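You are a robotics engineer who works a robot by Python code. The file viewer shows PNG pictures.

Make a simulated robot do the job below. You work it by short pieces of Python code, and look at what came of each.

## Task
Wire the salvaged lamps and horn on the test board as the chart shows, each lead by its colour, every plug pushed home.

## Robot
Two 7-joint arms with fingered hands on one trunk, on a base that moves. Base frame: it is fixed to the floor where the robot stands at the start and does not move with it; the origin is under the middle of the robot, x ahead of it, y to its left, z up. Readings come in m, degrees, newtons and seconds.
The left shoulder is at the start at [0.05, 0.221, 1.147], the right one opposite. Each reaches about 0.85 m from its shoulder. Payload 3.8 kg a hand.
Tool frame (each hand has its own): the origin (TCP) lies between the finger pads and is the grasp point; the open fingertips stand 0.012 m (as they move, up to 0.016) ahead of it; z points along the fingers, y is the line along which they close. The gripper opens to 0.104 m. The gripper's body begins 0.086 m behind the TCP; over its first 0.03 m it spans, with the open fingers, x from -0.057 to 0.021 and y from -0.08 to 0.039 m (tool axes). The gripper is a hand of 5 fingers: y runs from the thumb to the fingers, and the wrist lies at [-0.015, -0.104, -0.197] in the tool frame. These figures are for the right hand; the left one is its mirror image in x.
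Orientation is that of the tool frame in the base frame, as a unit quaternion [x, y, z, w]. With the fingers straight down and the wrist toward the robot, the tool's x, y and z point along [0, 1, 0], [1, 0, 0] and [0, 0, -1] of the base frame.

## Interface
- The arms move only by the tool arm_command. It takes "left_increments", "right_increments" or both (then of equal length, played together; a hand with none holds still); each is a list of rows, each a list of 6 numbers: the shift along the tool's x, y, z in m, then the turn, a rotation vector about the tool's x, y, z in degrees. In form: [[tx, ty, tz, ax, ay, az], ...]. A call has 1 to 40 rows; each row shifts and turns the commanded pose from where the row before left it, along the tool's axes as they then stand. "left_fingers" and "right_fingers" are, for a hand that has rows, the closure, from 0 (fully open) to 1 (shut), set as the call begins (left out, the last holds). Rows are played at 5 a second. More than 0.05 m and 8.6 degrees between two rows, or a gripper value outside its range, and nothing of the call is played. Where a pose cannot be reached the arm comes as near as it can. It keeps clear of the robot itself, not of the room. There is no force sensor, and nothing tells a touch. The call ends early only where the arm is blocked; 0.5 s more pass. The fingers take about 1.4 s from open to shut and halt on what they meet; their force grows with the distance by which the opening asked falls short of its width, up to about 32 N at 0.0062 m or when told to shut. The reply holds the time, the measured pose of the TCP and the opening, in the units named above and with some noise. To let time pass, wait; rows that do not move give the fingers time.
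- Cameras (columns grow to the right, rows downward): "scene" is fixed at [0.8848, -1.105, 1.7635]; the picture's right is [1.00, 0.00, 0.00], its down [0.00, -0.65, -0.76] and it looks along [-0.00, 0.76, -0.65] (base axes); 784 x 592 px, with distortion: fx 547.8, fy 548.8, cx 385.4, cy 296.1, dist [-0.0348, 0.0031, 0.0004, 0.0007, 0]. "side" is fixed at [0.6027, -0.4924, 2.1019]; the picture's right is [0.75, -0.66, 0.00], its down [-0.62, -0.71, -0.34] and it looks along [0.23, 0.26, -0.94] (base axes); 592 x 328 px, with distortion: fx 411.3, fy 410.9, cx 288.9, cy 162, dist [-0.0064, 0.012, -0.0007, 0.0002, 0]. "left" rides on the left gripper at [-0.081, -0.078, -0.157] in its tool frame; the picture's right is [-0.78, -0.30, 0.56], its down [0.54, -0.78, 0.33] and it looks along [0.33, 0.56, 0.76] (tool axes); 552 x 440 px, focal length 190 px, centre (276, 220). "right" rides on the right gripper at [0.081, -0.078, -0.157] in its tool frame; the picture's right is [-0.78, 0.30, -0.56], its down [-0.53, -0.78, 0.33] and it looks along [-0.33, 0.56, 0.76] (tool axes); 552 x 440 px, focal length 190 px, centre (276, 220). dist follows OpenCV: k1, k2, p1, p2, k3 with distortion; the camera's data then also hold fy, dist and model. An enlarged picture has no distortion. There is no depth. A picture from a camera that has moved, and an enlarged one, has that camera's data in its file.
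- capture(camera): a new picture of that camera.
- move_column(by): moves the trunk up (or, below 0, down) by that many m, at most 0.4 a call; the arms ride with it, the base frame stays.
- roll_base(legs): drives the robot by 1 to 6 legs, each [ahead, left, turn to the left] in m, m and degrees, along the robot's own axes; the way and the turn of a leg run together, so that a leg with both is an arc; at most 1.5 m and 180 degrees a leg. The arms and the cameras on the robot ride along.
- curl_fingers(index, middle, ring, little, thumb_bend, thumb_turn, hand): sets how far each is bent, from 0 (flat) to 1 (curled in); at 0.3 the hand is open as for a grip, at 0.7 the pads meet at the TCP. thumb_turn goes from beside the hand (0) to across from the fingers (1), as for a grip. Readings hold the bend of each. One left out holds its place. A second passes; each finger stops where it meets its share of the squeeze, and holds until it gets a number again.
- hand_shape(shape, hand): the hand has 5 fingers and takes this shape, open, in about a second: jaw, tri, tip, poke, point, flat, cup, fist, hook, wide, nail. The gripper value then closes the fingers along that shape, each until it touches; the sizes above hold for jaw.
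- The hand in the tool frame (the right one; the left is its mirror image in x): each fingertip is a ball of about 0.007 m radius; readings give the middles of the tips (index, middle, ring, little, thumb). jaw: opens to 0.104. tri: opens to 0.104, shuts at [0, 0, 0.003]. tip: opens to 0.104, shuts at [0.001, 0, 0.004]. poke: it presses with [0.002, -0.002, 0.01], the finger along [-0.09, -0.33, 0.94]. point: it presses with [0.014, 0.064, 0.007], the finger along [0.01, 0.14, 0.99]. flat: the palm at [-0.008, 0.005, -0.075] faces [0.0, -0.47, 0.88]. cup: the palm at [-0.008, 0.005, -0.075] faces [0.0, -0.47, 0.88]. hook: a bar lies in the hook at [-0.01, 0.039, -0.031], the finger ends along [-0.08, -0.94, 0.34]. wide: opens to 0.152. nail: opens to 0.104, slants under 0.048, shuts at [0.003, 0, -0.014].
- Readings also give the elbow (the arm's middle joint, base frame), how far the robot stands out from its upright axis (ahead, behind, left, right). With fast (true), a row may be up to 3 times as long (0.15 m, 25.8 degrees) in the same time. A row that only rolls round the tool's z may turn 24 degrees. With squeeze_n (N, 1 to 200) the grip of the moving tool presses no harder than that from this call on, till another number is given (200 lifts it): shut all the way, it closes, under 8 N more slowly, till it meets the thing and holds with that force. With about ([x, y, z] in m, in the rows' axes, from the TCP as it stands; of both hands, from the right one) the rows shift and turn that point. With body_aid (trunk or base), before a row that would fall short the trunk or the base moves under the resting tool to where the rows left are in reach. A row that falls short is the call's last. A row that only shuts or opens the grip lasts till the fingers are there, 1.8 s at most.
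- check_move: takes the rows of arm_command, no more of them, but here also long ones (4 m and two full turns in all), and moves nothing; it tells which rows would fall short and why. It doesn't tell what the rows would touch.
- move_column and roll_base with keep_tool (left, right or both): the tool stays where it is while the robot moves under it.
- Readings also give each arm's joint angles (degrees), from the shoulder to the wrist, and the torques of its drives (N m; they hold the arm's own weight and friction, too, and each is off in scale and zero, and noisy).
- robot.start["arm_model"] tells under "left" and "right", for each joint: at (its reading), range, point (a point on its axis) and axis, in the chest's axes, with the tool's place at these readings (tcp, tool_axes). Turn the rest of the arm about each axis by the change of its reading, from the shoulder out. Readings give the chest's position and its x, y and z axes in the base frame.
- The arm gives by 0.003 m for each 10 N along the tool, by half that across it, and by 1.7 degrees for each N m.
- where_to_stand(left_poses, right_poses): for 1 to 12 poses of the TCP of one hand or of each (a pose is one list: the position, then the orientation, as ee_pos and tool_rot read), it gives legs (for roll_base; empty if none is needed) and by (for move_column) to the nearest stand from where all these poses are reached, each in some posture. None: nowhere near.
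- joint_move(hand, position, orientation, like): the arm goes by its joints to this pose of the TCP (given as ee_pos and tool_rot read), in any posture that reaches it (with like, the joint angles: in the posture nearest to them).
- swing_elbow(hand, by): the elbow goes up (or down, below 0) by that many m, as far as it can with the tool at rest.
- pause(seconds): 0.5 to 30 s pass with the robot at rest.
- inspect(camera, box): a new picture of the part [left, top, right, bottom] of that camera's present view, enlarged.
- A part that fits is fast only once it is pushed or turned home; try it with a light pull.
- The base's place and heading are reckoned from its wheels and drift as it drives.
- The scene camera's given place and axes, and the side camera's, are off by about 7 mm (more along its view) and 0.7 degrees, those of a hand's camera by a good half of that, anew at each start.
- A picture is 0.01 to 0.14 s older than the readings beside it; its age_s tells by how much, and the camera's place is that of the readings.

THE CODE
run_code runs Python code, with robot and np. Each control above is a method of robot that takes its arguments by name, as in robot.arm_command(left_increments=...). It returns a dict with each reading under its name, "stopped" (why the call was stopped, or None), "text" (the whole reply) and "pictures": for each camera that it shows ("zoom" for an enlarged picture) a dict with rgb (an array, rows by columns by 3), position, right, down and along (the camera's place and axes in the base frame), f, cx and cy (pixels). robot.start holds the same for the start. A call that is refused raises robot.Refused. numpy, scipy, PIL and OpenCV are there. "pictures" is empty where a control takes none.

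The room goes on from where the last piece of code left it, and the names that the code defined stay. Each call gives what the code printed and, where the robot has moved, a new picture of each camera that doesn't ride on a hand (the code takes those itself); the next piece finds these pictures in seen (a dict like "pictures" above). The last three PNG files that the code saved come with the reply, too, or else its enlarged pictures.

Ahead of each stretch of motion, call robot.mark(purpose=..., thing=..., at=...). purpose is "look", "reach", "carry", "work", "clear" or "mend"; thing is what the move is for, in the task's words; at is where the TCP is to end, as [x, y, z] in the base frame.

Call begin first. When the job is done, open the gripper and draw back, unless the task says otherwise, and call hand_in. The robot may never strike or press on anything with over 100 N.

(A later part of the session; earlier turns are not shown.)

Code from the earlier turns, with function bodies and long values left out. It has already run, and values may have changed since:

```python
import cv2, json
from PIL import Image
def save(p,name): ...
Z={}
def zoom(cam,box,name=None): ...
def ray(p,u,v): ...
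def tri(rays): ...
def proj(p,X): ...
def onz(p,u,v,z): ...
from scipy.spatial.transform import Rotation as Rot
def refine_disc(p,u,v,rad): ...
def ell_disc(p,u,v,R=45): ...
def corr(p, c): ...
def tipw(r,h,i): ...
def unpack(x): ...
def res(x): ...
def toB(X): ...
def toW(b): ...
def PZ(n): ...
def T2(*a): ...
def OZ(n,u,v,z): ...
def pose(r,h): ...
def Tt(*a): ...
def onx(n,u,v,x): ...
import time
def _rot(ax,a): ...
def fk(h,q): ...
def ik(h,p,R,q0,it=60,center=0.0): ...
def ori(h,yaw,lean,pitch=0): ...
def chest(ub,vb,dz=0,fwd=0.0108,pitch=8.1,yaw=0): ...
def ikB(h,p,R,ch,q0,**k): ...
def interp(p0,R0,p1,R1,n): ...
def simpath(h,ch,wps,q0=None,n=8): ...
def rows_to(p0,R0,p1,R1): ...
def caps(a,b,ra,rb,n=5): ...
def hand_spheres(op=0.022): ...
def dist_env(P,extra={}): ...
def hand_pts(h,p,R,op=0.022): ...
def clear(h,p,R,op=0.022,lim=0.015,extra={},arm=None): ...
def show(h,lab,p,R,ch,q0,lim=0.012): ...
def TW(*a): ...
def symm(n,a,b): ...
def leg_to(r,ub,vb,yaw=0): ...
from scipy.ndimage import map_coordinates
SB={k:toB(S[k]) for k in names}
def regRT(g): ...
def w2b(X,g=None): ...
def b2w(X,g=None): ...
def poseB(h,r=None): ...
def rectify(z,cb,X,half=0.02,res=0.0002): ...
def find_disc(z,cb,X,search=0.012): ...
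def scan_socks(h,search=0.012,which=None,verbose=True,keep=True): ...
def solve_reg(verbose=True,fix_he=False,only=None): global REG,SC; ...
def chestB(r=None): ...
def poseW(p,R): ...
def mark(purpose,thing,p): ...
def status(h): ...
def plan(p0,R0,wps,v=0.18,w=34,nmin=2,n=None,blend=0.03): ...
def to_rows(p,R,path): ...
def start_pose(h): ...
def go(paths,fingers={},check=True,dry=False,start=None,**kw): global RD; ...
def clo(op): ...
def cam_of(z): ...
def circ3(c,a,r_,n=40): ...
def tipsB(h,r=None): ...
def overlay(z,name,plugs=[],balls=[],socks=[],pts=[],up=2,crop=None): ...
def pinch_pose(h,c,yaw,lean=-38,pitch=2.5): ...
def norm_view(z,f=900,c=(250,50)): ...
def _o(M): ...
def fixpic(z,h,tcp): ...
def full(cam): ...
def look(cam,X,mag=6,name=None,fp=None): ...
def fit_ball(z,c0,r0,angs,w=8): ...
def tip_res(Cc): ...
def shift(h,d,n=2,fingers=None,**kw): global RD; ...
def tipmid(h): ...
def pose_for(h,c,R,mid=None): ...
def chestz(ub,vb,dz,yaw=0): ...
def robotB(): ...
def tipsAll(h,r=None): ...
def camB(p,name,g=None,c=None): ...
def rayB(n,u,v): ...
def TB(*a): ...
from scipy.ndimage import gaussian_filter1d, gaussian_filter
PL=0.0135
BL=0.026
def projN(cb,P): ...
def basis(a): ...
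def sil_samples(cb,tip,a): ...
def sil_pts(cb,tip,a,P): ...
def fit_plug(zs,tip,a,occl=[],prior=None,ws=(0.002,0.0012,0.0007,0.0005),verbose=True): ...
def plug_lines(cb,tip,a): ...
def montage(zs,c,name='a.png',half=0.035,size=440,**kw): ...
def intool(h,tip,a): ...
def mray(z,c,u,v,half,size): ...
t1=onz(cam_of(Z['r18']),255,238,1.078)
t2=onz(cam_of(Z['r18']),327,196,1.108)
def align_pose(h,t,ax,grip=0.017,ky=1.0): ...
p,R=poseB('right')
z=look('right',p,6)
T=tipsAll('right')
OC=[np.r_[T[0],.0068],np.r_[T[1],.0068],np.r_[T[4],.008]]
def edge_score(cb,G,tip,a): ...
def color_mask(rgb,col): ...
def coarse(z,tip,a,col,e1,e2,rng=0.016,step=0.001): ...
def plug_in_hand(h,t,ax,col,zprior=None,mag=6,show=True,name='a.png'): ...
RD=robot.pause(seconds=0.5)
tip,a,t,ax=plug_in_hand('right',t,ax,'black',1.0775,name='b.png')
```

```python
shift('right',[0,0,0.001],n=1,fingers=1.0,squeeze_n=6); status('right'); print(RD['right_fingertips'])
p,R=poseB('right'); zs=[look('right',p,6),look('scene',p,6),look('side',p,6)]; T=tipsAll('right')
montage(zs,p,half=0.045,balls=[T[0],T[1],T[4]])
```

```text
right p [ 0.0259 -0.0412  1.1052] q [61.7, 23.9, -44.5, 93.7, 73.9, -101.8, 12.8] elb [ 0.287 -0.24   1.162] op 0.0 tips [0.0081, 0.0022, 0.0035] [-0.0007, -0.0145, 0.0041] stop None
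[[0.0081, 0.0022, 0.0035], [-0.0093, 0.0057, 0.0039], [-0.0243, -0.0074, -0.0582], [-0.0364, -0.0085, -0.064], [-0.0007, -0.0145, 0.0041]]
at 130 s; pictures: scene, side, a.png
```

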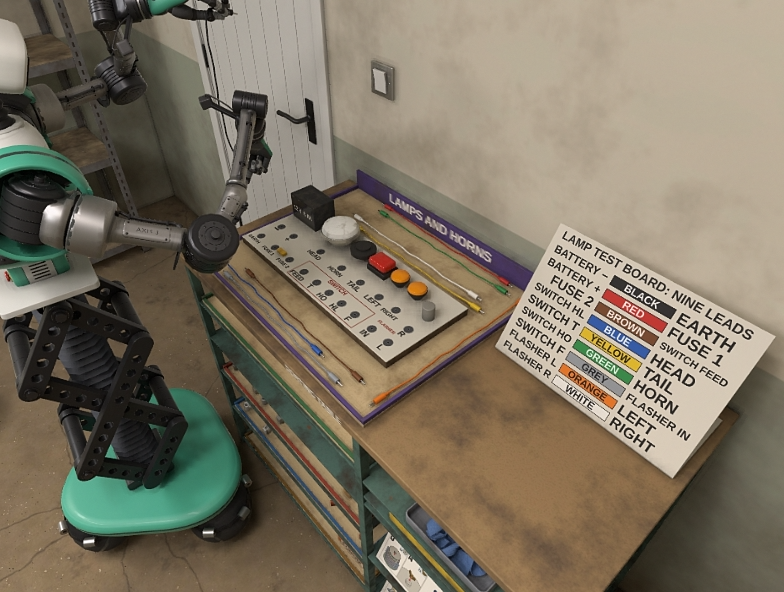

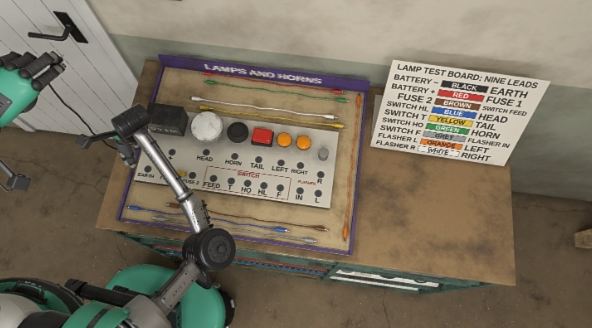

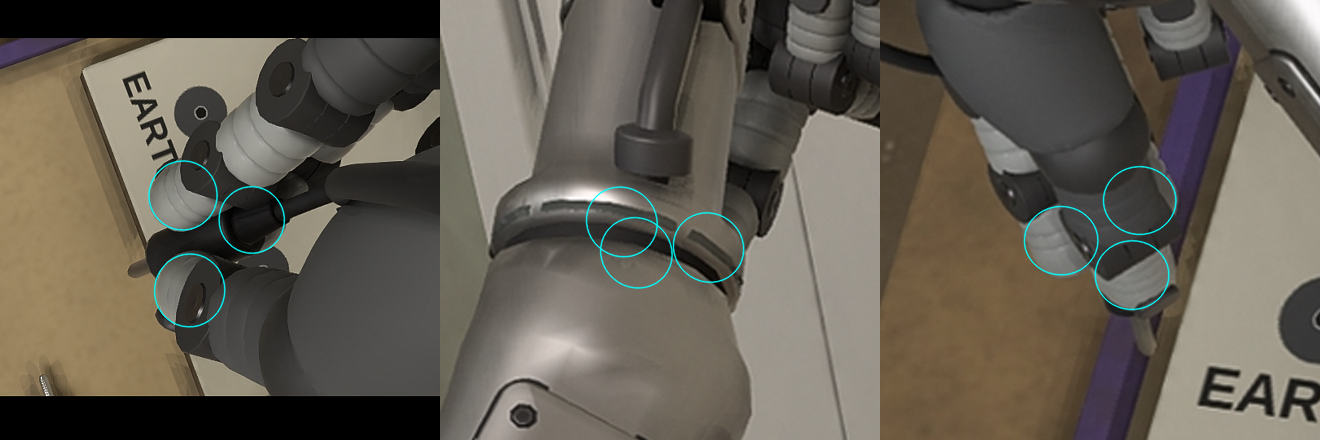

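```python
t1,e1=tri([mray(zs[0],p,129,270,.045,440),mray(zs[2],p,1149-880,353,.045,440)]); print(e1)
def occl_for(h):
    T=tipsAll(h); p,R=poseB(h); s=1 if h=='right' else -1
    O=[np.r_[T[0],.0068],np.r_[T[1],.0068],np.r_[T[4],.008]]
    for i,d,r_ in((0,[0,.55,-.83],.0078),(1,[0,.6,-.8],.0078),(4,[0,-.55,-.83],.0092)):
        for l in(.006,.012,.018,.026): O.append(np.r_[T[i]+R@np.array(d)*l,r_])
    return O
def grip_prior(h,sig=0.001):
    p,R=poseB(h); F=np.array(RD[h+'_fingertips']); cx=(F[0,0]+F[1,0])/2*0.5+F[4,0]*0.5; cy=F[4,1]+0.0105
    def pr(t,a):
        tt=R.T@(t-p); ax=R.T@a; g=tt-ax*(tt[2]-0.0035)/ax[2]; return (g[:2]-[cx,cy])/sig
    return pr
a0=t1-(p+R@[0,-0.004,0.0035]); 
tip,a=fit_plug([zs[0],zs[2]],t1,a0,occl=[o for o in occl_for('right') if True][2:3],prior=grip_prior('right',0.001),ws=(0.001,0.0007,0.0005)); GR={}; GR['right']=intool('right',tip,a)
montage([zs[0],zs[2]],p+R@[0,0,0.01],half=0.035,size=560,plugs=[(tip,a)])
```

```text
[np.float64(0.00028248880327657753), np.float64(0.0002824888032765927)]
fit n [17, 16] inl 0.97
right tip [-0.4 -6.4 33.8] axis [-0.026 -0.034  0.999] tilt 2.5 at tips xy [ 0.4 -5.4] grip from front 16.8 | board tip [ 0.0315 -0.0599  1.0769] axis [ 0.073 -0.439 -0.896]
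at 130 s; pictures: a.png
```

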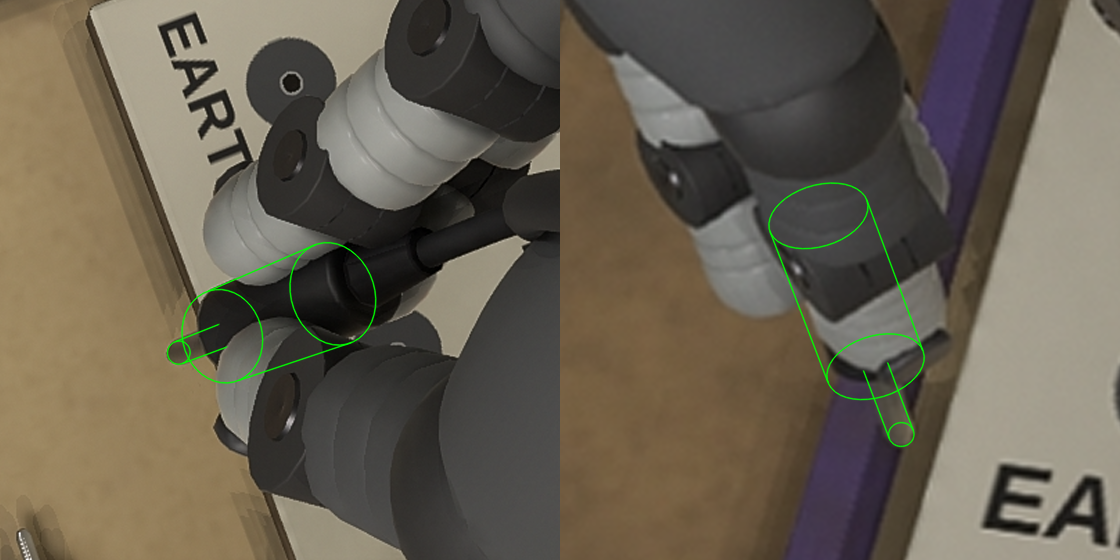

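```python
def ins_pose(h,sock,yaw,hgt,g=None):
    t,ax=g or GR[h]; R=ori(h,yaw,0); aw=R@ax; rv=np.cross(aw,[0,0,-1.]); rv*=np.arcsin(np.linalg.norm(rv))/max(np.linalg.norm(rv),1e-9)
    R=Rot.from_rotvec(rv).as_matrix()@R; X=SB[sock] if isinstance(sock,str) else np.array(sock)
    return X+[0,0,hgt]-R@t,R
GR['right']=(np.array([0.0,-0.0064,0.0335]),np.array([0.03,-0.06,0.998]))
hv=ins_pose('right','BAT-',5,0.03); print(hv[0],clear('right',*ins_pose('right','BAT-',5,-0.0135),0.012,0.02))
mark('carry','black lead to BATTERY -',ins_pose('right','BAT-',5,-0.0135)[0])
wr=[([0.02,0.02,1.04],ori('right',20,-5,-5)),hv]
wl=[([-0.08,-0.03,1.36],ori('left',-45,20,30)),([-0.19,-0.02,1.08],ori('left',-5,-30,5))]
pl=go({'left':wl,'right':wr},v=0.14,w=28,blend=0.06,dry=True)
def gaps(pl,step=2):
    for (a,Ra),(b,Rb) in list(zip(pl['left'],pl['right']))[::step]+[(pl['left'][-1],pl['right'][-1])]:
        A=np.vstack(list(hand_pts('left',a,Ra).values())); B=np.vstack(list(hand_pts('right',b,Rb).values()))
        D=np.linalg.norm(A[:,None,:3]-B[None,:,:3],axis=2)-A[:,None,3]-B[None,:,3]
        print('%.2f/%.3f'%(np.linalg.norm(a-b),D.min()),end=' ')
    print()
gaps(pl)
```

```text
[-0.0027  0.069   0.9784] [(5, 'mid', 'bat'), (10, 'idxtip', 'board'), (10, 'thtip', 'board'), (12, 'ring', 'bat'), (16, 'idx', 'bat')]
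CHECK 19 every row is in reach
left 
0.37/0.122 0.35/0.119 0.33/0.101 0.31/0.092 0.28/0.082 0.26/0.079 0.24/0.078 0.23/0.079 0.23/0.086 0.23/0.089 0.23/0.089
at 130 s; pictures: scene, side
```

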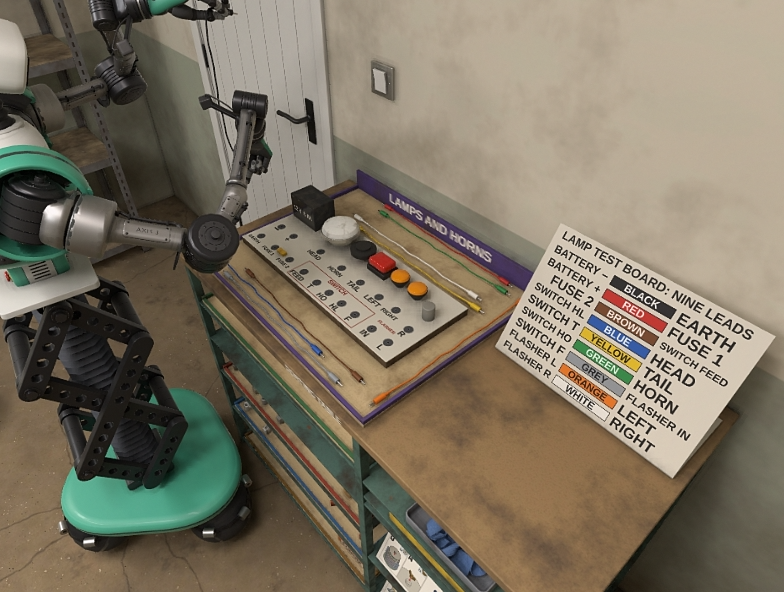

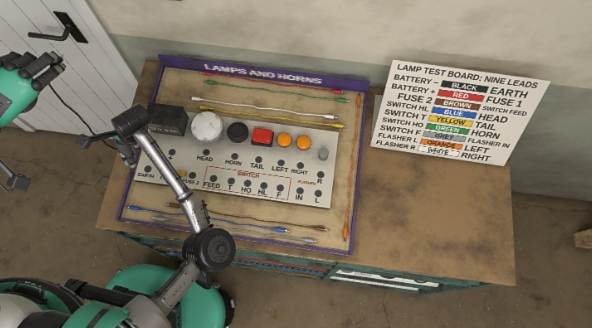

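```python
hv=ins_pose('right','BAT-',-10,0.03)
wr=[([0.02,0.02,1.04],ori('right',15,-5,-5)),hv]
wl=[([-0.08,-0.03,1.36],ori('left',-45,20,30)),([-0.21,-0.02,1.08],ori('left',-5,-30,5))]
ok=go({'left':wl,'right':wr},v=0.14,w=28,blend=0.06); status('left'); status('right'); print(RD['right_fingertips'],RD['left_fingertips'])
def views(h,cams,c=None,half=0.035,size=400,g=None,sock=None,name='a.png',mag=6):
    p,R=poseB(h); t,ax=g or GR[h]; c=p+R@(t-ax*0.012) if c is None else c
    zs=[look(k,c,mag) for k in cams]; montage(zs,c,name=name,half=half,size=size,plugs=[(p+R@t,R@ax)],socks=[SB[sock]] if sock else []); return zs,c
zs,c=views('right',['right','left','scene','side'],sock='BAT-',half=0.045,size=380)
save(full('left'),'b.png')
```

```text
left p [-0.2139 -0.0203  1.0792] q [4.6, 44.0, 4.2, 129.8, 56.3, -72.3, 38.1] elb [-0.476 -0.38   1.074] op 0.0025 tips [-0.008, 0.0041, 0.0031] [0.0, -0.0118, 0.0028] stop None
right p [-0.0013  0.0698  0.9787] q [53.2, 15.3, -61.5, 90.3, 14.9, -86.3, 61.5] elb [ 0.238 -0.252  1.108] op 0.0 tips [0.0081, 0.0022, 0.0035] [-0.0007, -0.0145, 0.0041] stop None
[[0.0081, 0.0022, 0.0035], [-0.0091, 0.0051, 0.0053], [-0.0246, -0.006, -0.0617], [-0.0363, -0.007, -0.0675], [-0.0007, -0.0145, 0.0041]] [[-0.008, 0.0041, 0.0031], [0.0086, 0.0089, 0.0038], [0.0249, -0.0052, -0.0634], [0.0366, -0.0064, -0.0689], [0.0, -0.0118, 0.0028]]
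at 137 s; pictures: scene, side, a.png, b.png
```

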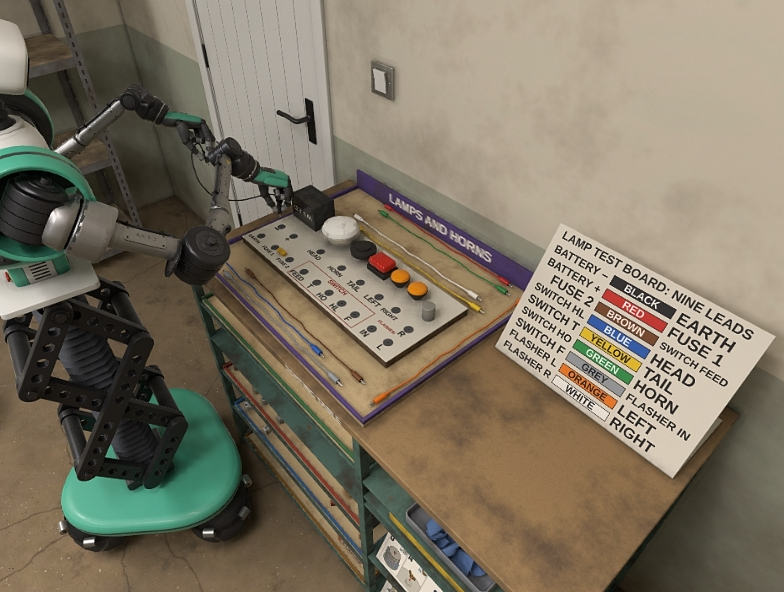

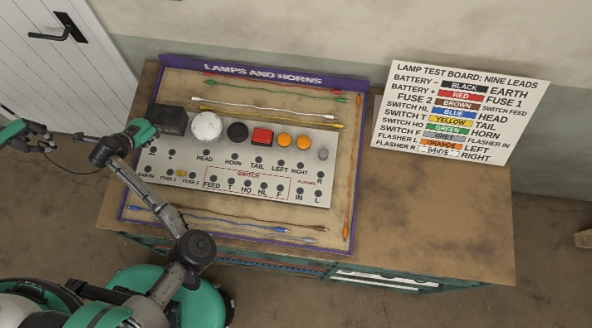

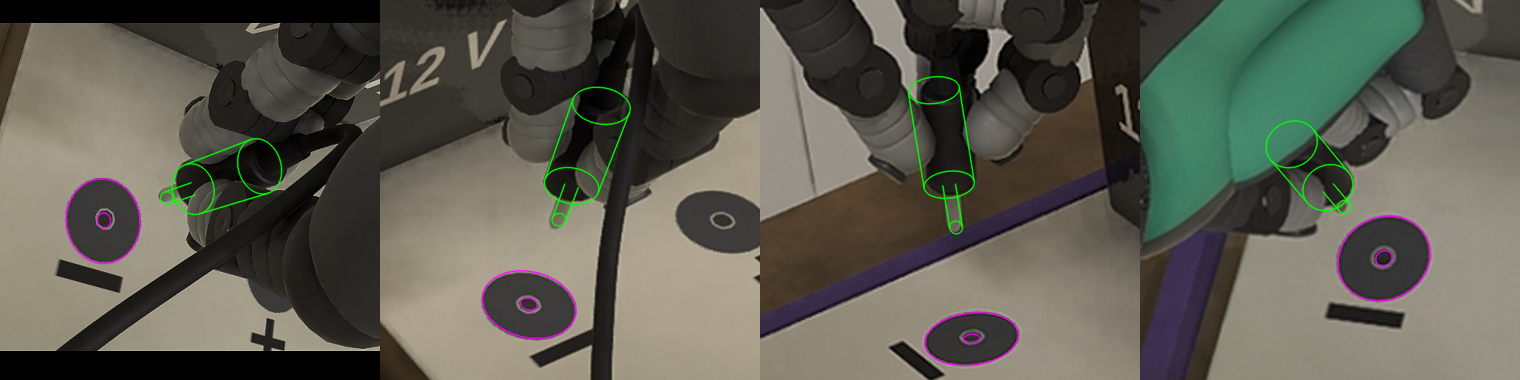

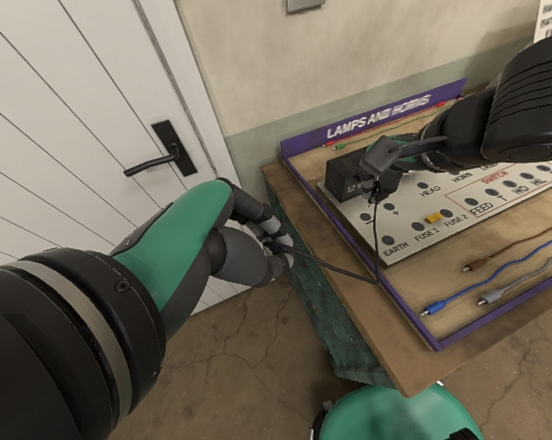

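```python
o=scan_socks('right',0.004)+scan_socks('left',0.004,which=['BAT-','BAT+','EARTH','FUSE1','FUSE2','HEAD','FEED','T'])
solve_reg()
z=look('scene',[-0.1,0.02,1.03],4,'s32'); z=look('side',[-0.1,0.02,1.03],3.5,'d32'); z=look('left',[-0.07,0.02,1.0],2.5,'l32')
```

```text
right BAT- [0.1 0.3] sc 0.93 n 90 r 11.21
right EARTH [-0.   0.2] sc 0.97 n 90 r 11.30
right FUSE1 [0.1 0.1] sc 0.96 n 90 r 11.24
right FUSE2 [ 0.2 -0.1] sc 0.94 n 80 r 11.21
right FEED [ 0.1 -0.2] sc 0.96 n 90 r 11.21
right T [ 0.2 -0.2] sc 0.94 n 90 r 11.20
left BAT- [-0.4 -0.4] sc 0.93 n 90 r 11.13
left BAT+ [-0.7 -0.5] sc 0.92 n 90 r 11.04
left EARTH [-0.6 -0.3] sc 0.96 n 90 r 11.21
left FUSE1 [-0.9 -0.3] sc 0.94 n 90 r 11.13
left FUSE2 [-1.2 -0.3] sc 0.92 n 81 r 11.12
left HEAD [-1.  -0.6] sc 0.93 n 90 r 11.04
left FEED [-1.6 -0.4] sc 0.95 n 90 r 11.12
rms 0.53 scale 1.0044+-0.0011 dz -0.0022+-0.0007
left [-2.1  4.2 -1. ] [-0.15  0.04  0.44] sd [0.3 0.3 0.6]
right [-0.2 -3.   1.8] [0.04 0.19 0.11] sd [0.3 0.3 0.5]
REG [ 0.552   0.099  -0.0025 -0.8767] robot [-0.0536 -0.4755  0.0025] -5.367107297651344
at 137 s; pictures: s32.png, d32.png, l32.png
```

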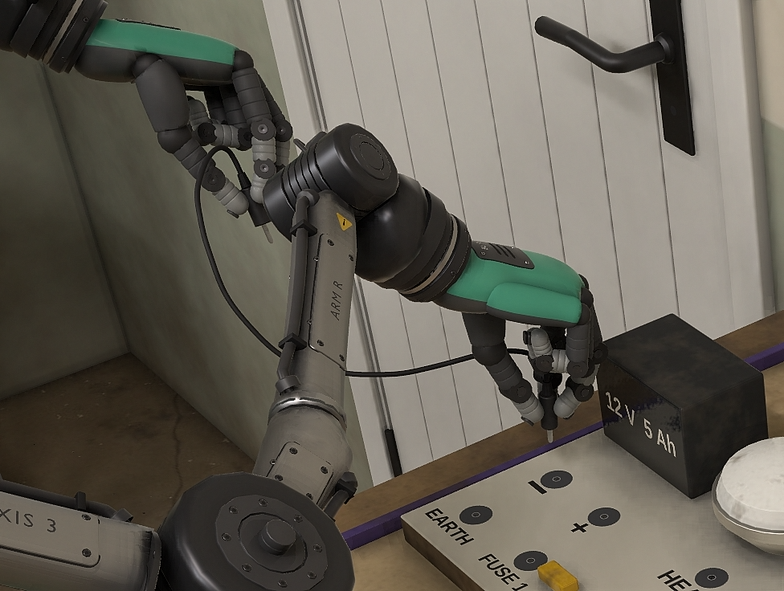

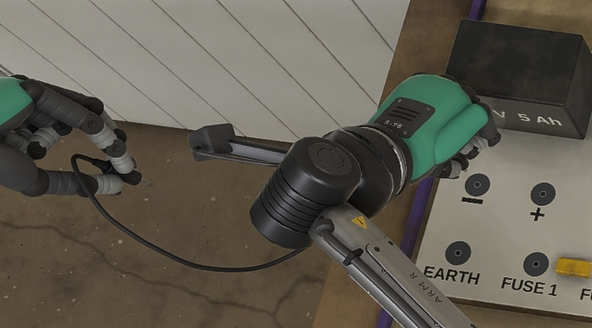

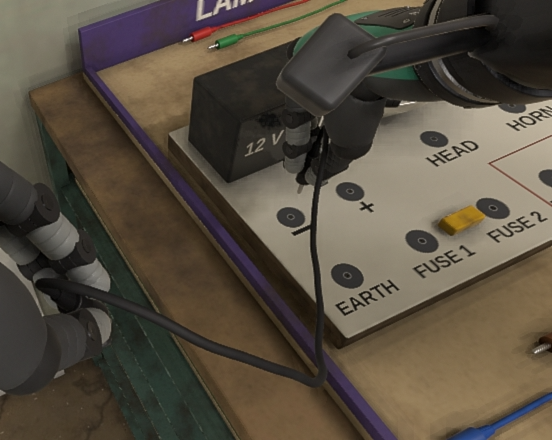

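```python
_cam_of0=cam_of
def cam_of(z):
    cb=_cam_of0(z)
    if 'shift' in z: cb['position']=cb['position']+z['shift']
    return cb
def occl_full(h):
    p,R=poseB(h); O=occl_for(h); H=hand_pts(h,p,R,0.006)
    for k in('ring','lit','palm','wrist','th'): O+=list(H[k])
    return O
def pin_fit(h,sock,cams,g=None,name='a.png',half=0.03,ws=(0.0015,0.001,0.0006,0.0005),prior=True,verbose=True,upd=True):
    p,R=poseB(h); t,ax=g or GR[h]; tip,a=p+R@t,R@ax; zs=[]
    c=tip-a*0.012; cz=c if sock is None else (c*0.6+SB[sock]*0.4)
    for k in cams:
        z=look(k,cz,6 if k!=h else 5)
        if sock:
            f=find_disc(z,cam_of(z),SB[sock],0.003)
            if f is not None and f[2]>=32 and abs(f[3]-0.01115)<0.0003 and np.linalg.norm(f[0]-SB[sock])<0.0015:
                z['shift']=SB[sock]-f[0]
                if verbose: print(k,(z['shift'][:2]*1e3).round(1),f[2],end='; ')
        zs.append(z)
    OC=occl_full(h); OC=[np.r_[o[:3],o[3]-0.001] for o in OC]
    tip,a=fit_plug(zs,tip,a,occl=OC,prior=grip_prior(h,0.0015) if prior else None,ws=ws,verbose=verbose)
    gg=intool(h,tip,a)
    if upd: GR[h]=gg
    if sock: print('  pin - socket (mm)',((tip-SB[sock])*1e3).round(2),'tilt %.1f'%np.degrees(np.arccos(-a[2])))
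    if name: montage(zs,tip-a*0.012,name=name,half=half,size=1400//max(len(zs),3),plugs=[(tip,a)],socks=[SB[sock]] if sock else [])
    return tip,a,zs
# occlusion test: hidden only if the sphere is nearer than the sample
import inspect as _i
def hidden(cb,X,occl):
    if len(occl)==0: return np.zeros(len(X),bool)
    O=np.array(occl); d=X-cb['position']; L=np.linalg.norm(d,axis=1); dn=d/L[:,None]; oc=O[:,:3]-cb['position']; t=dn@oc.T
    dist=np.sqrt(np.maximum((oc**2).sum(1)[None]-t**2,0)); return ((dist<O[:,3]+0.001)&(t<L[:,None]+0.004)).any(1)
tip,a,zs=pin_fit('right','BAT-',['right','left','scene','side'])
```

```text
right [-0.  -0.2] 90; left [0.3 0.4] 90; scene [ 0.1 -0.2] 90; side [0. 0.] 88; fit n [18, 13, 28, 8] inl 0.88
right tip [ 1.1 -6.3 33.2] axis [ 0.116 -0.073  0.991] tilt 7.9 at tips xy [-2.3 -4.2] grip from front 16.4 | board tip [-0.0021  0.0654  0.9452] axis [-0.085  0.002 -0.996]
  pin - socket (mm) [-0.88  0.69 30.52] tilt 4.9
at 137 s; pictures: a.png
```

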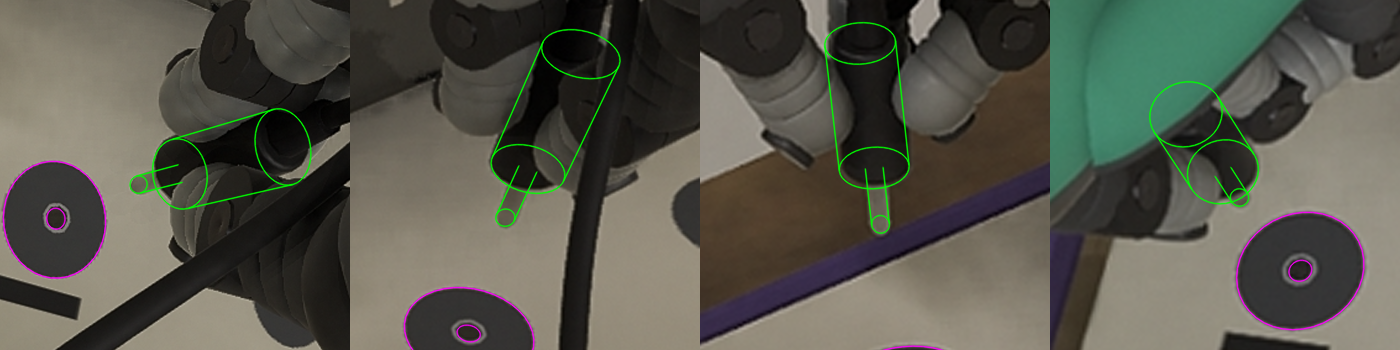

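```python
hv=ins_pose('right','BAT-',-10,0.003)
go({'right':[hv]},fingers={'right':1.0},squeeze_n=14,v=0.04); status('right'); print(RD['right_fingertips'],poseB('right')[0]-hv[0])
tip,a,zs=pin_fit('right','BAT-',['right','left','scene','side'])
```

```text
right p [-0.003   0.0675  0.9504] q [52.7, 13.1, -64.9, 86.2, 11.1, -86.0, 61.7] elb [ 0.225 -0.251  1.107] op 0.0 tips [0.0094, 0.0024, 0.0035] [-0.0001, -0.0116, 0.0022] stop None
[[0.0094, 0.0024, 0.0035], [-0.0091, 0.0069, 0.0051], [-0.0252, -0.0042, -0.0649], [-0.0369, -0.006, -0.0697], [-0.0001, -0.0116, 0.0022]] [ 0.0002 -0.0015 -0.0006]
right [-0.1  1.1] 55; left [0.1 0.4] 72; scene [ 0.1 -0.2] 86; side [0. 0.] 68; fit n [11, 13, 11, 4] inl 0.93
right tip [ 0.4 -6.6 32.2] axis [ 0.081 -0.124  0.989] tilt 8.5 at tips xy [-2. -3.] grip from front 15.5 | board tip [-0.0006  0.0628  0.918 ] axis [ 0.02  -0.057 -0.998]
  pin - socket (mm) [ 0.61 -1.96  3.37] tilt 3.5
at 139 s; pictures: scene, side, a.png
```

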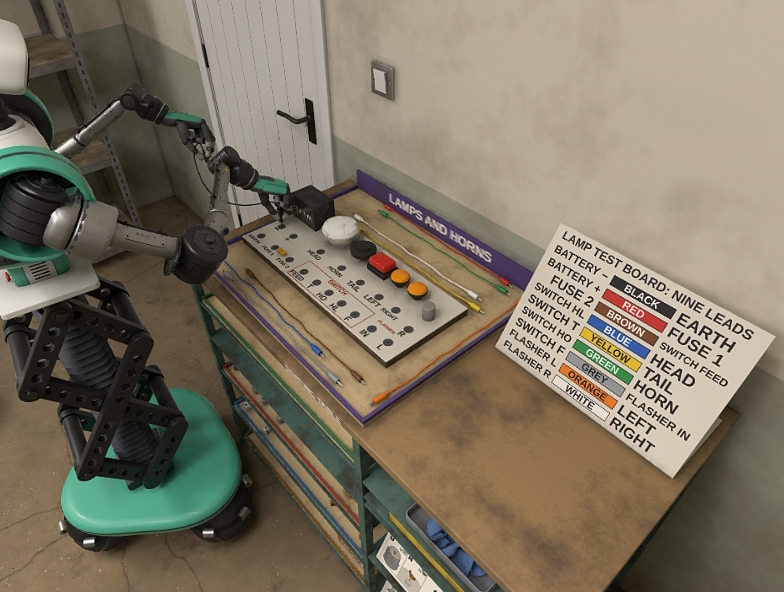

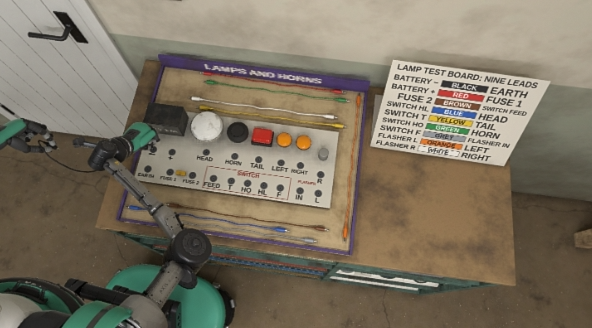

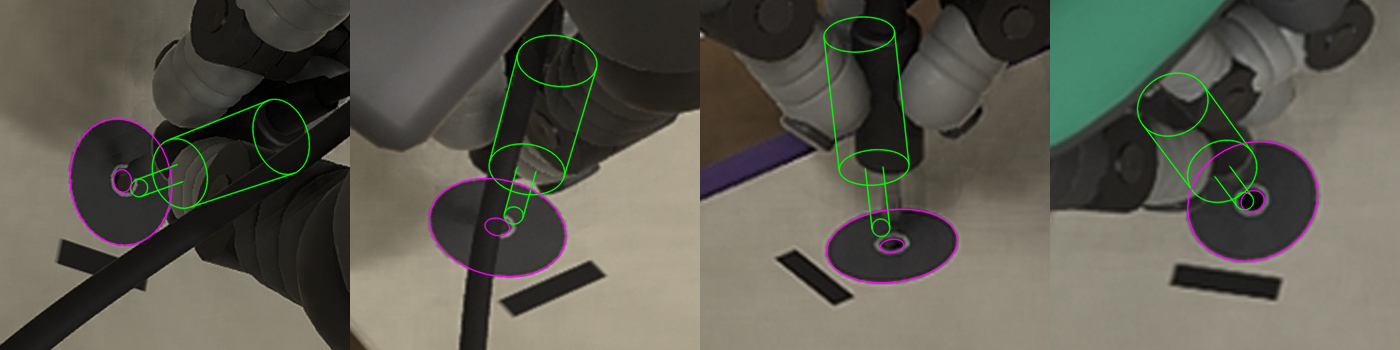

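```python
LUT=(255*(np.arange(256)/255)**0.6).astype(np.uint8)
_mont0=montage
def montage(zs,c,name='a.png',half=0.035,size=440,raw=True,**kw):
    zb=[dict(z,rgb=LUT[z['rgb']]) for z in zs]
    _mont0(zb,c,name=name,half=half,size=size,**kw)
    if raw:
        A=np.array(Image.open(name)); _mont0(zb,c,name=name,half=half,size=size); Image.fromarray(np.vstack([A,np.array(Image.open(name))])).save(name)
g0=(np.array([0.001,-0.003,0.0318]),np.array([0.1,-0.05,0.99]))
tip,a,zs=pin_fit('right','BAT-',['right','left','scene','side'],g=g0,half=0.024)
```

```text
right [-0.3  0.9] 52; left [0.2 0.4] 68; scene [ 0.1 -0.2] 86; side [ 0.1 -0. ] 68; fit n [11, 9, 24, 4] inl 0.93
right tip [ 0.3 -4.6 30.8] axis [ 0.13  -0.172  0.976] tilt 12.4 at tips xy [-3.3  0.2] grip from front 14.4 | board tip [-0.0004  0.0647  0.9196] axis [-0.037 -0.097 -0.995]
  pin - socket (mm) [ 0.81 -0.07  4.95] tilt 5.9
at 139 s; pictures: a.png
```

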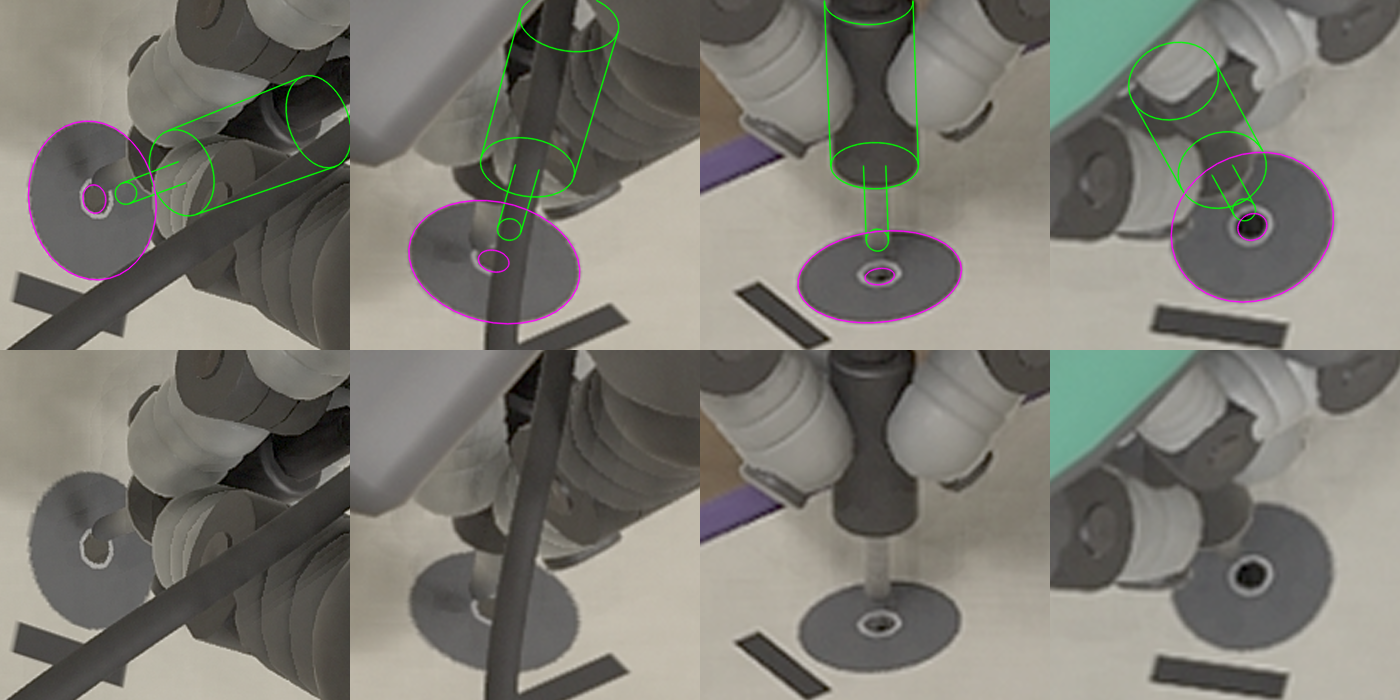

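```python
def sil_normals(cb,tip,a,P,N):
    X,n=sil_pts(cb,tip,a,P)
    ea=projN(cb,[tip-a*0.03])[0]-projN(cb,[tip])[0]; ea/=np.linalg.norm(ea); en=projN(cb,[tip+n*0.005])[0]-projN(cb,[tip])[0]; en-=ea*(en@ea); en/=np.linalg.norm(en)
    w=cb['position']-tip; k=abs(w@a)/np.linalg.norm(w)
    nn=np.outer(N[:,0]*np.where(np.abs(P[:,1])>0.0016,np.sqrt(np.clip(1-N[:,1]**2,0,1)),1),ea)+np.outer(N[:,1]*np.where((N[:,0]!=0)&(np.abs(P[:,1])>0.0016),k,1),en)
    return X,nn/np.linalg.norm(nn,axis=1)[:,None]
def search3(zs,tip,a,occl,rng=0.005,step=0.0005,tilts=(0,),rz=None):
    g=np.arange(-rng,rng+1e-9,step); gz=g if rz is None else np.arange(-rz,rz+1e-9,step); D=np.stack(np.meshgrid(g,g,gz,indexing='ij'),-1).reshape(-1,3); best=None
    pre=[]
    for z in zs:
        cb=cam_of(z); sc=cb['f']/((tip-cb['position'])@cb['along']); s=max(0.8,0.0002*sc); im=np.sqrt(z['rgb'].astype(np.float32)*255)
        gx=gaussian_filter(im,(s,s,0),order=(0,1,0))*s; gy=gaussian_filter(im,(s,s,0),order=(1,0,0))*s
        pre.append((cb,(gx*gx).sum(2),(gx*gy).sum(2),(gy*gy).sum(2)))
    e1,e2=basis(a); c0=tip-a*0.028
    for t1 in tilts:
      for t2 in tilts:
        a2=a+np.radians(t1)*e1+np.radians(t2)*e2; a2/=np.linalg.norm(a2); tp=c0+a2*0.028; tot=np.zeros(len(D))
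        for cb,A,B,Cc in pre:
            P,N=sil_samples(cb,tp,a2); X,nn=sil_normals(cb,tp,a2,P,N); k=~hidden(cb,X,occl)
            if k.sum()<3: continue
            uv=projN(cb,X[k])-0.5; nn=nn[k]; sh=projN(cb,tp-a2*0.015+D)-projN(cb,[tp-a2*0.015])
            U=np.clip(np.round(uv[None,:,0]+sh[:,None,0]).astype(int),0,A.shape[1]-1); V=np.clip(np.round(uv[None,:,1]+sh[:,None,1]).astype(int),0,A.shape[0]-1)
            a_,b_,c_=A[V,U],B[V,U],Cc[V,U]; en=a_*nn[:,0]**2+2*b_*nn[:,0]*nn[:,1]+c_*nn[:,1]**2; et=a_+c_-en
            v=np.sqrt(np.maximum(en-2*et,0)); tot+=(v/(v+4)).sum(1)
        j=np.argmax(tot)
        if best is None or tot[j]>best[0]: best=(tot[j],tp+D[j],a2)
    return best[1],best[2],best[0]
def pin_fit(h,sock,cams,g=None,name='a.png',half=0.026,rng=0.004,tilts=(-5,0,5),prior=True,verbose=True,upd=True,raw=True):
    p,R=poseB(h); t,ax=g or GR[h]; tip,a=p+R@t,R@ax; zs=[]
    c=tip-a*0.012; cz=c if sock is None else (c*0.7+SB[sock]*0.3)
    for k in cams:
        z=look(k,cz,6 if k!=h else 5)
        if sock and k not in('scene','side'):
            f=find_disc(z,cam_of(z),SB[sock],0.003)
            if f is not None and f[2]>=75 and abs(f[3]-0.0112)<0.0003 and np.linalg.norm(f[0]-SB[sock])<0.0015:
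                z['shift']=SB[sock]-f[0]; LASTSH[k]=(z['shift'],poseB(k)[0])
                if verbose: print(k,(z['shift'][:2]*1e3).round(1),f[2],end='; ')
            elif k in LASTSH and np.linalg.norm(LASTSH[k][1]-poseB(k)[0])<0.06: z['shift']=LASTSH[k][0]
        zs.append(z)
    OC=[np.r_[o[:3],o[3]-0.001] for o in occl_full(h)]
    if rng: tip,a,sc=search3(zs,tip,a,OC,rng,tilts=tilts)
    tip,a=fit_plug(zs,tip,a,occl=OC,prior=grip_prior(h,0.002) if prior else None,ws=(0.0007,0.0005,0.0005),verbose=verbose)
    gg=intool(h,tip,a)
    if upd: GR[h]=gg
    if sock: print('  pin - socket (mm)',((tip-SB[sock])*1e3).round(2),'tilt %.1f'%np.degrees(np.arccos(-a[2])))
    if name: montage(zs,tip-a*0.012,name=name,half=half,size=min(400,1400//len(zs)),plugs=[(tip,a)],socks=[SB[sock]] if sock else [],raw=raw)
    return tip,a,zs
LASTSH={}
t0=time.time(); tip,a,zs=pin_fit('right','BAT-',['right','left','scene','side'],g=g0); print(time.time()-t0)
```

```text
fit n [8, 10, 18, 11] inl 0.91
right tip [ 2.8 -3.9 32.6] axis [ 0.078 -0.184  0.98 ] tilt 11.6 at tips xy [0.5 1.5] grip from front 16.2 | board tip [-0.0025  0.0658  0.9176] axis [ 0.012 -0.118 -0.993]
  pin - socket (mm) [-1.32  1.08  2.95] tilt 6.8
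6.475643157958984
at 139 s; pictures: a.png
```

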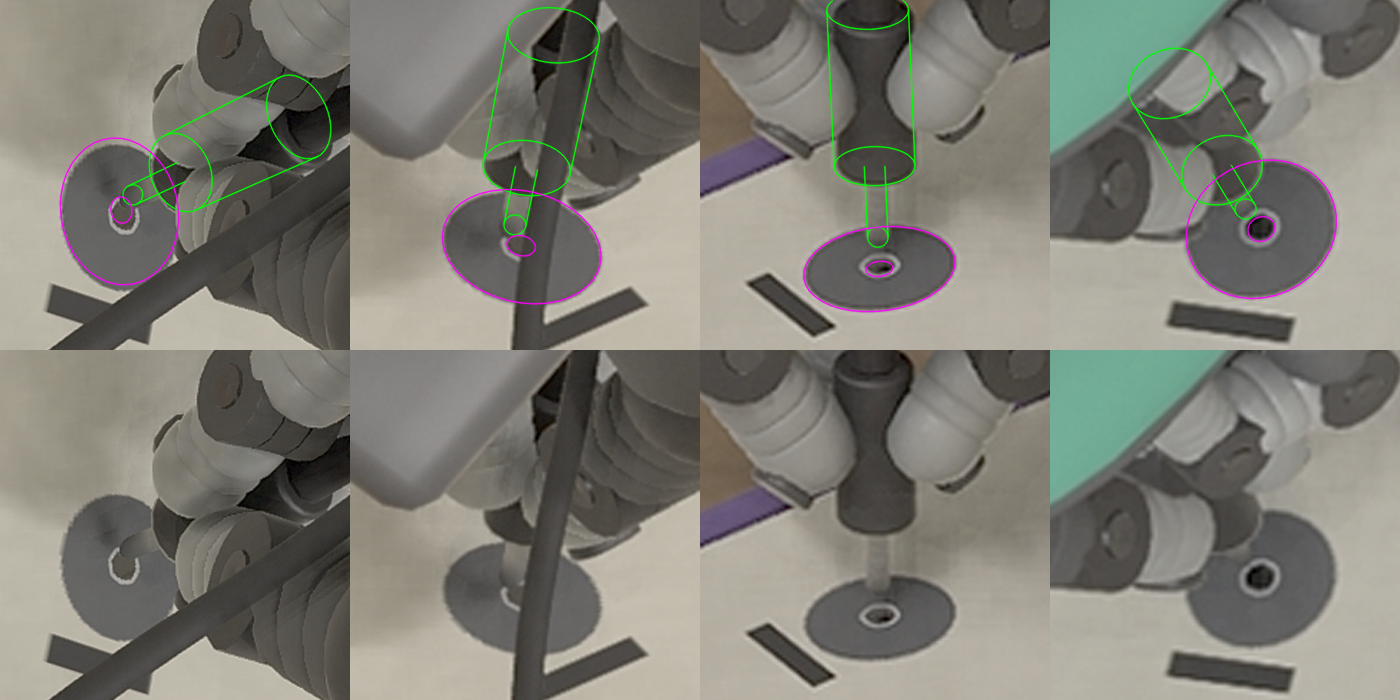

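```python
GR['right']=(np.array([0.0028,-0.0039,0.0326]),np.array([0.085,-0.13,0.988]))
def tipB(h): p,R=poseB(h); return p+R@GR[h][0],R@GR[h][1]
mark('work','black lead into BATTERY -',ins_pose('right','BAT-',-10,-0.0135)[0])
go({'right':[ins_pose('right','BAT-',-10,0.0012)]},v=0.01,w=6,check=False); e=tipB('right')[0]-SB['BAT-']; print((e*1e3).round(2),RD['right_joint torques'])
if np.hypot(*e[:2])>0.0005:
    shift('right',[-e[0],-e[1],0],n=1); e=tipB('right')[0]-SB['BAT-']; print((e*1e3).round(2))
shift('right',[-e[0]*0.5,-e[1]*0.5,-0.005-e[2]],n=3); e=tipB('right')[0]-SB['BAT-']; print((e*1e3).round(2),RD['right_joint torques'],RD['right_fingertips'])
tip,a,zs=pin_fit('right','BAT-',['right','left','scene','side'],rng=0.003,upd=False)
```

```text
[ 0.46 -0.03  0.67] [14.57, -2.04, 6.15, 4.39, -0.8, 0.31, 0.06]
[-0.89 -0.16 -3.73] [13.02, -1.67, 5.29, 4.03, -0.68, 0.08, 0.04] [[0.0094, 0.0007, 0.0037], [-0.0089, 0.008, 0.006], [-0.0252, -0.0042, -0.0649], [-0.0369, -0.006, -0.0697], [0.0004, -0.0093, 0.003]]
fit n [11, 18, 5] inl 0.93
right tip [ 1.6 -3.8 32.4] axis [ 0.057 -0.224  0.973] tilt 13.4 at tips xy [-0.1  2.9] grip from front 16.3 | board tip [-0.0009  0.0644  0.9112] axis [ 0.016 -0.097 -0.995]
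  pin - socket (mm) [ 0.32 -0.32 -3.45] tilt 5.6
at 142 s; pictures: scene, side, a.png
```

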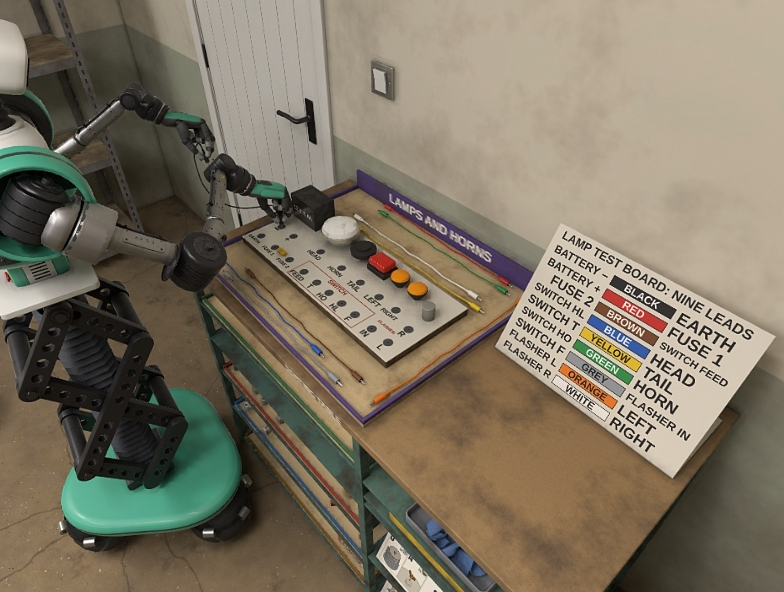

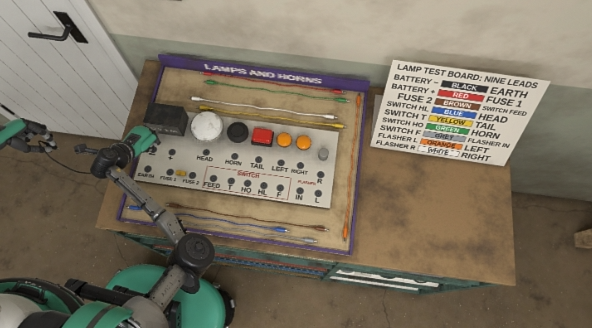

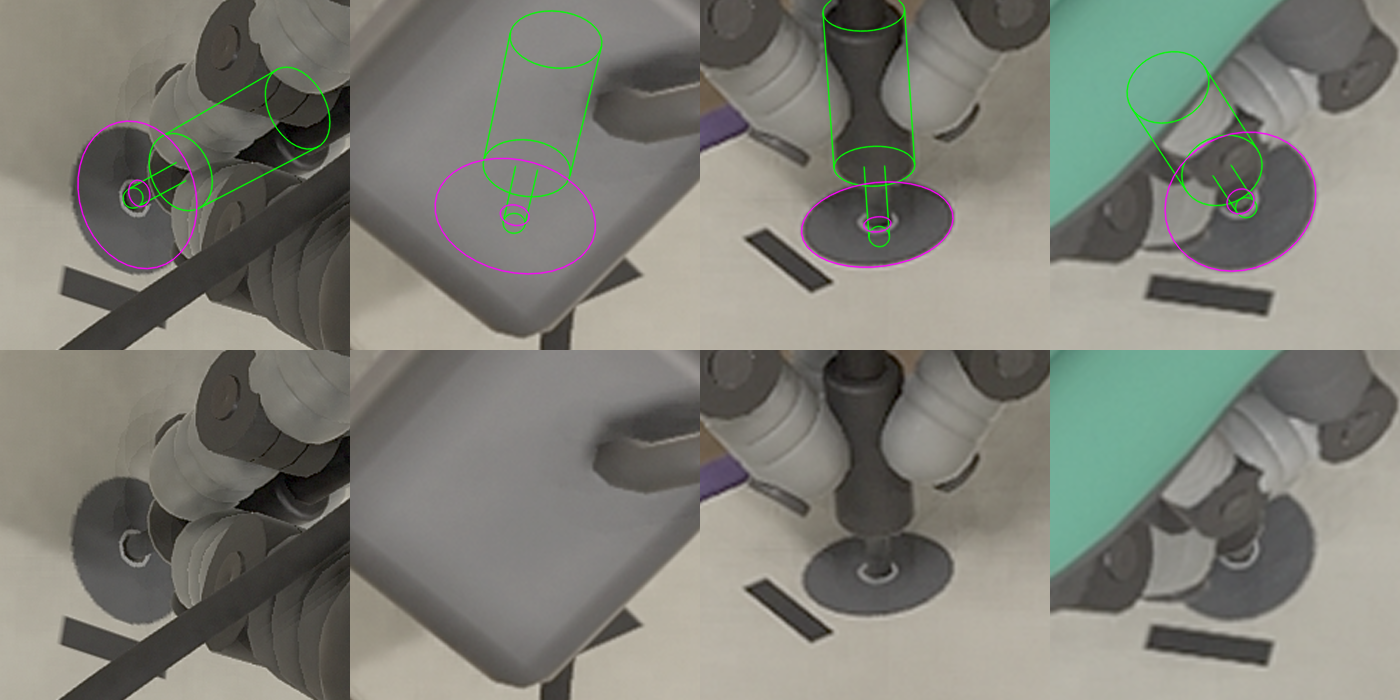

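```python
p0=poseB('right')[0]
shift('right',[0.0005,0,-0.0125],n=5); e=tipB('right')[0]-SB['BAT-']; print((e*1e3).round(2),poseB('right')[0]-p0,RD['right_joint torques'],RD['right_fingertips'])
def seat_view(sock,cams,name='a.png',half=0.03):
    X=SB[sock]; zs=[look(k,X+[0,0,0.01],6) for k in cams]
    montage(zs,X+[0,0,0.012],name=name,half=half,size=min(450,1400//len(zs)),plugs=[(X-[0,0,PL],[0,0,-1])],socks=[X]); return zs
zs=seat_view('BAT-',['right','scene','side'])
```

```text
[-2.06 -0.41 -9.72] [-0.0012 -0.0005 -0.006 ] [7.45, 1.05, 2.32, 1.14, 0.43, -0.25, 0.03] [[0.0094, 0.0007, 0.0037], [-0.0089, 0.008, 0.006], [-0.0252, -0.0042, -0.0649], [-0.0369, -0.006, -0.0697], [-0.0002, -0.008, 0.0025]]
at 143 s; pictures: scene, side, a.png
```

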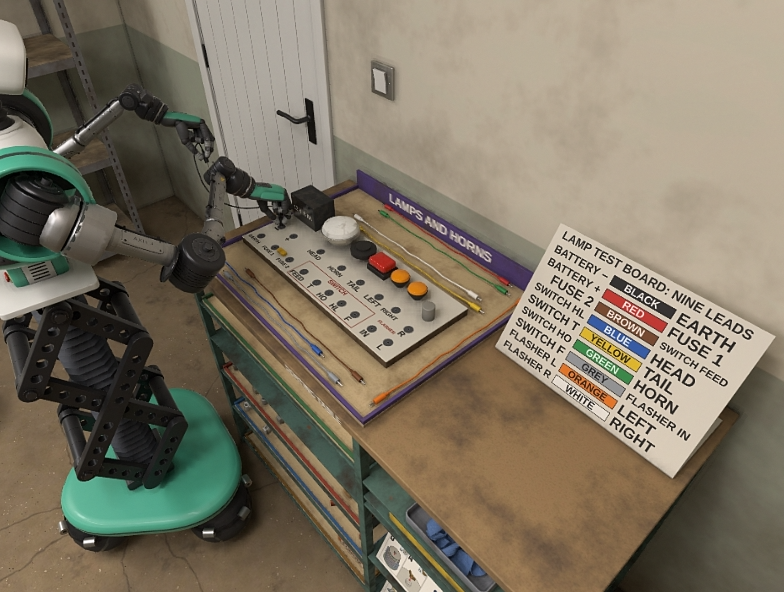

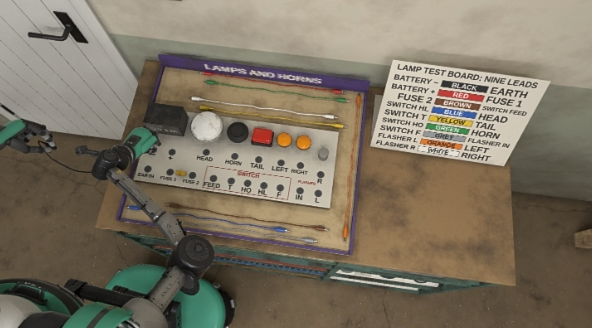

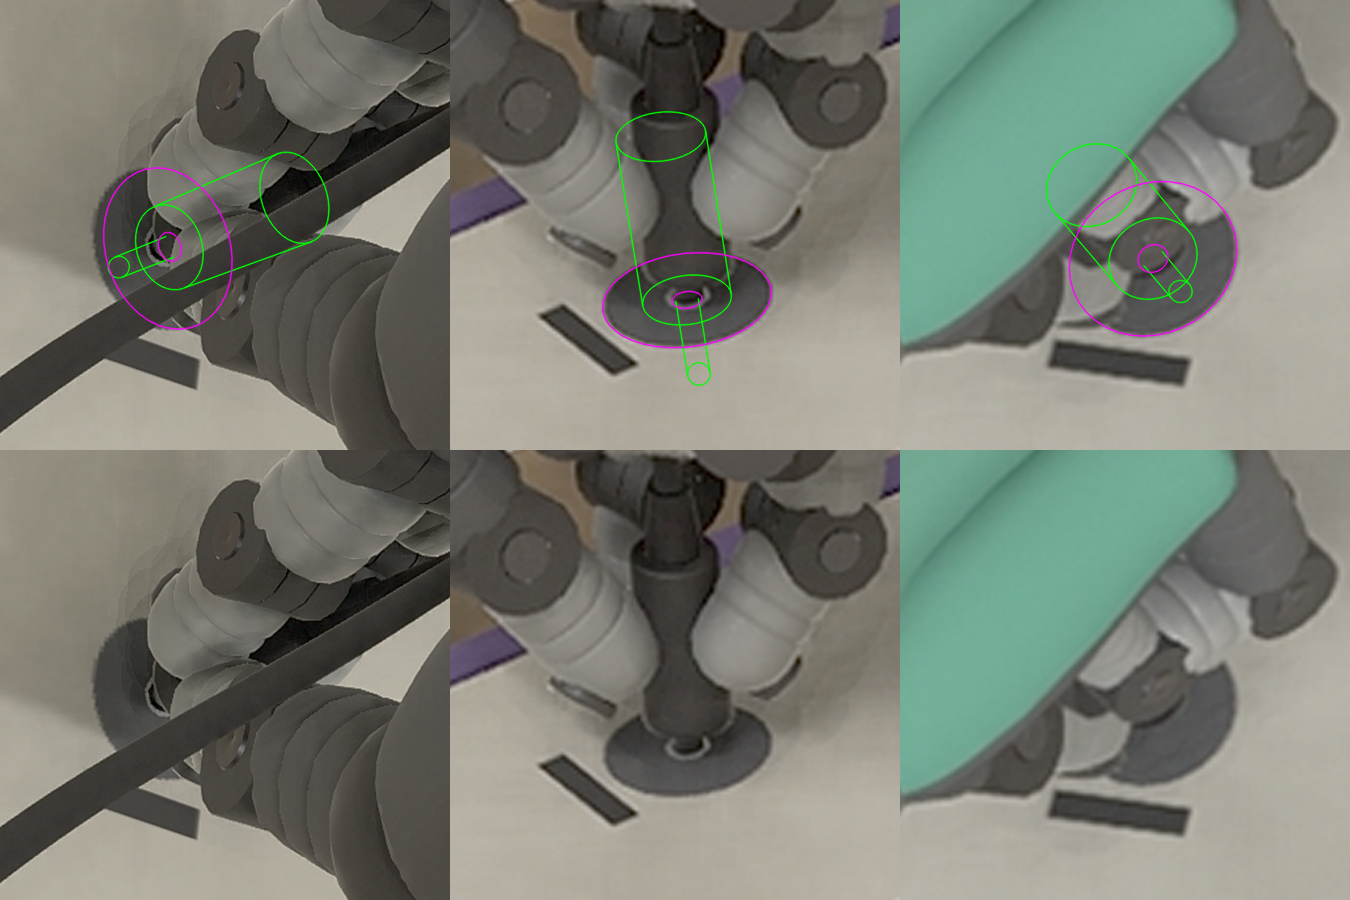

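```python
p0=poseB('right')[0]
shift('right',[0.0003,-0.0016,-0.006],n=4,fingers=1.0,squeeze_n=22); e=tipB('right')[0]-SB['BAT-']; print((e*1e3).round(2),poseB('right')[0]-p0,RD['right_joint torques'],RD['right_fingertips'])
zs=seat_view('BAT-',['right','scene','side'])
```

```text
[ -1.8   -3.93 -12.52] [ 0.0002 -0.0035 -0.0028] [8.23, 0.92, 2.85, 0.1, -0.14, 0.79, 0.2] [[0.0081, -0.0036, 0.0025], [-0.0085, 0.0061, 0.0043], [-0.0252, -0.0042, -0.0649], [-0.0369, -0.006, -0.0697], [0.0007, -0.0036, 0.0014]]
at 144 s; pictures: scene, side, a.png
```

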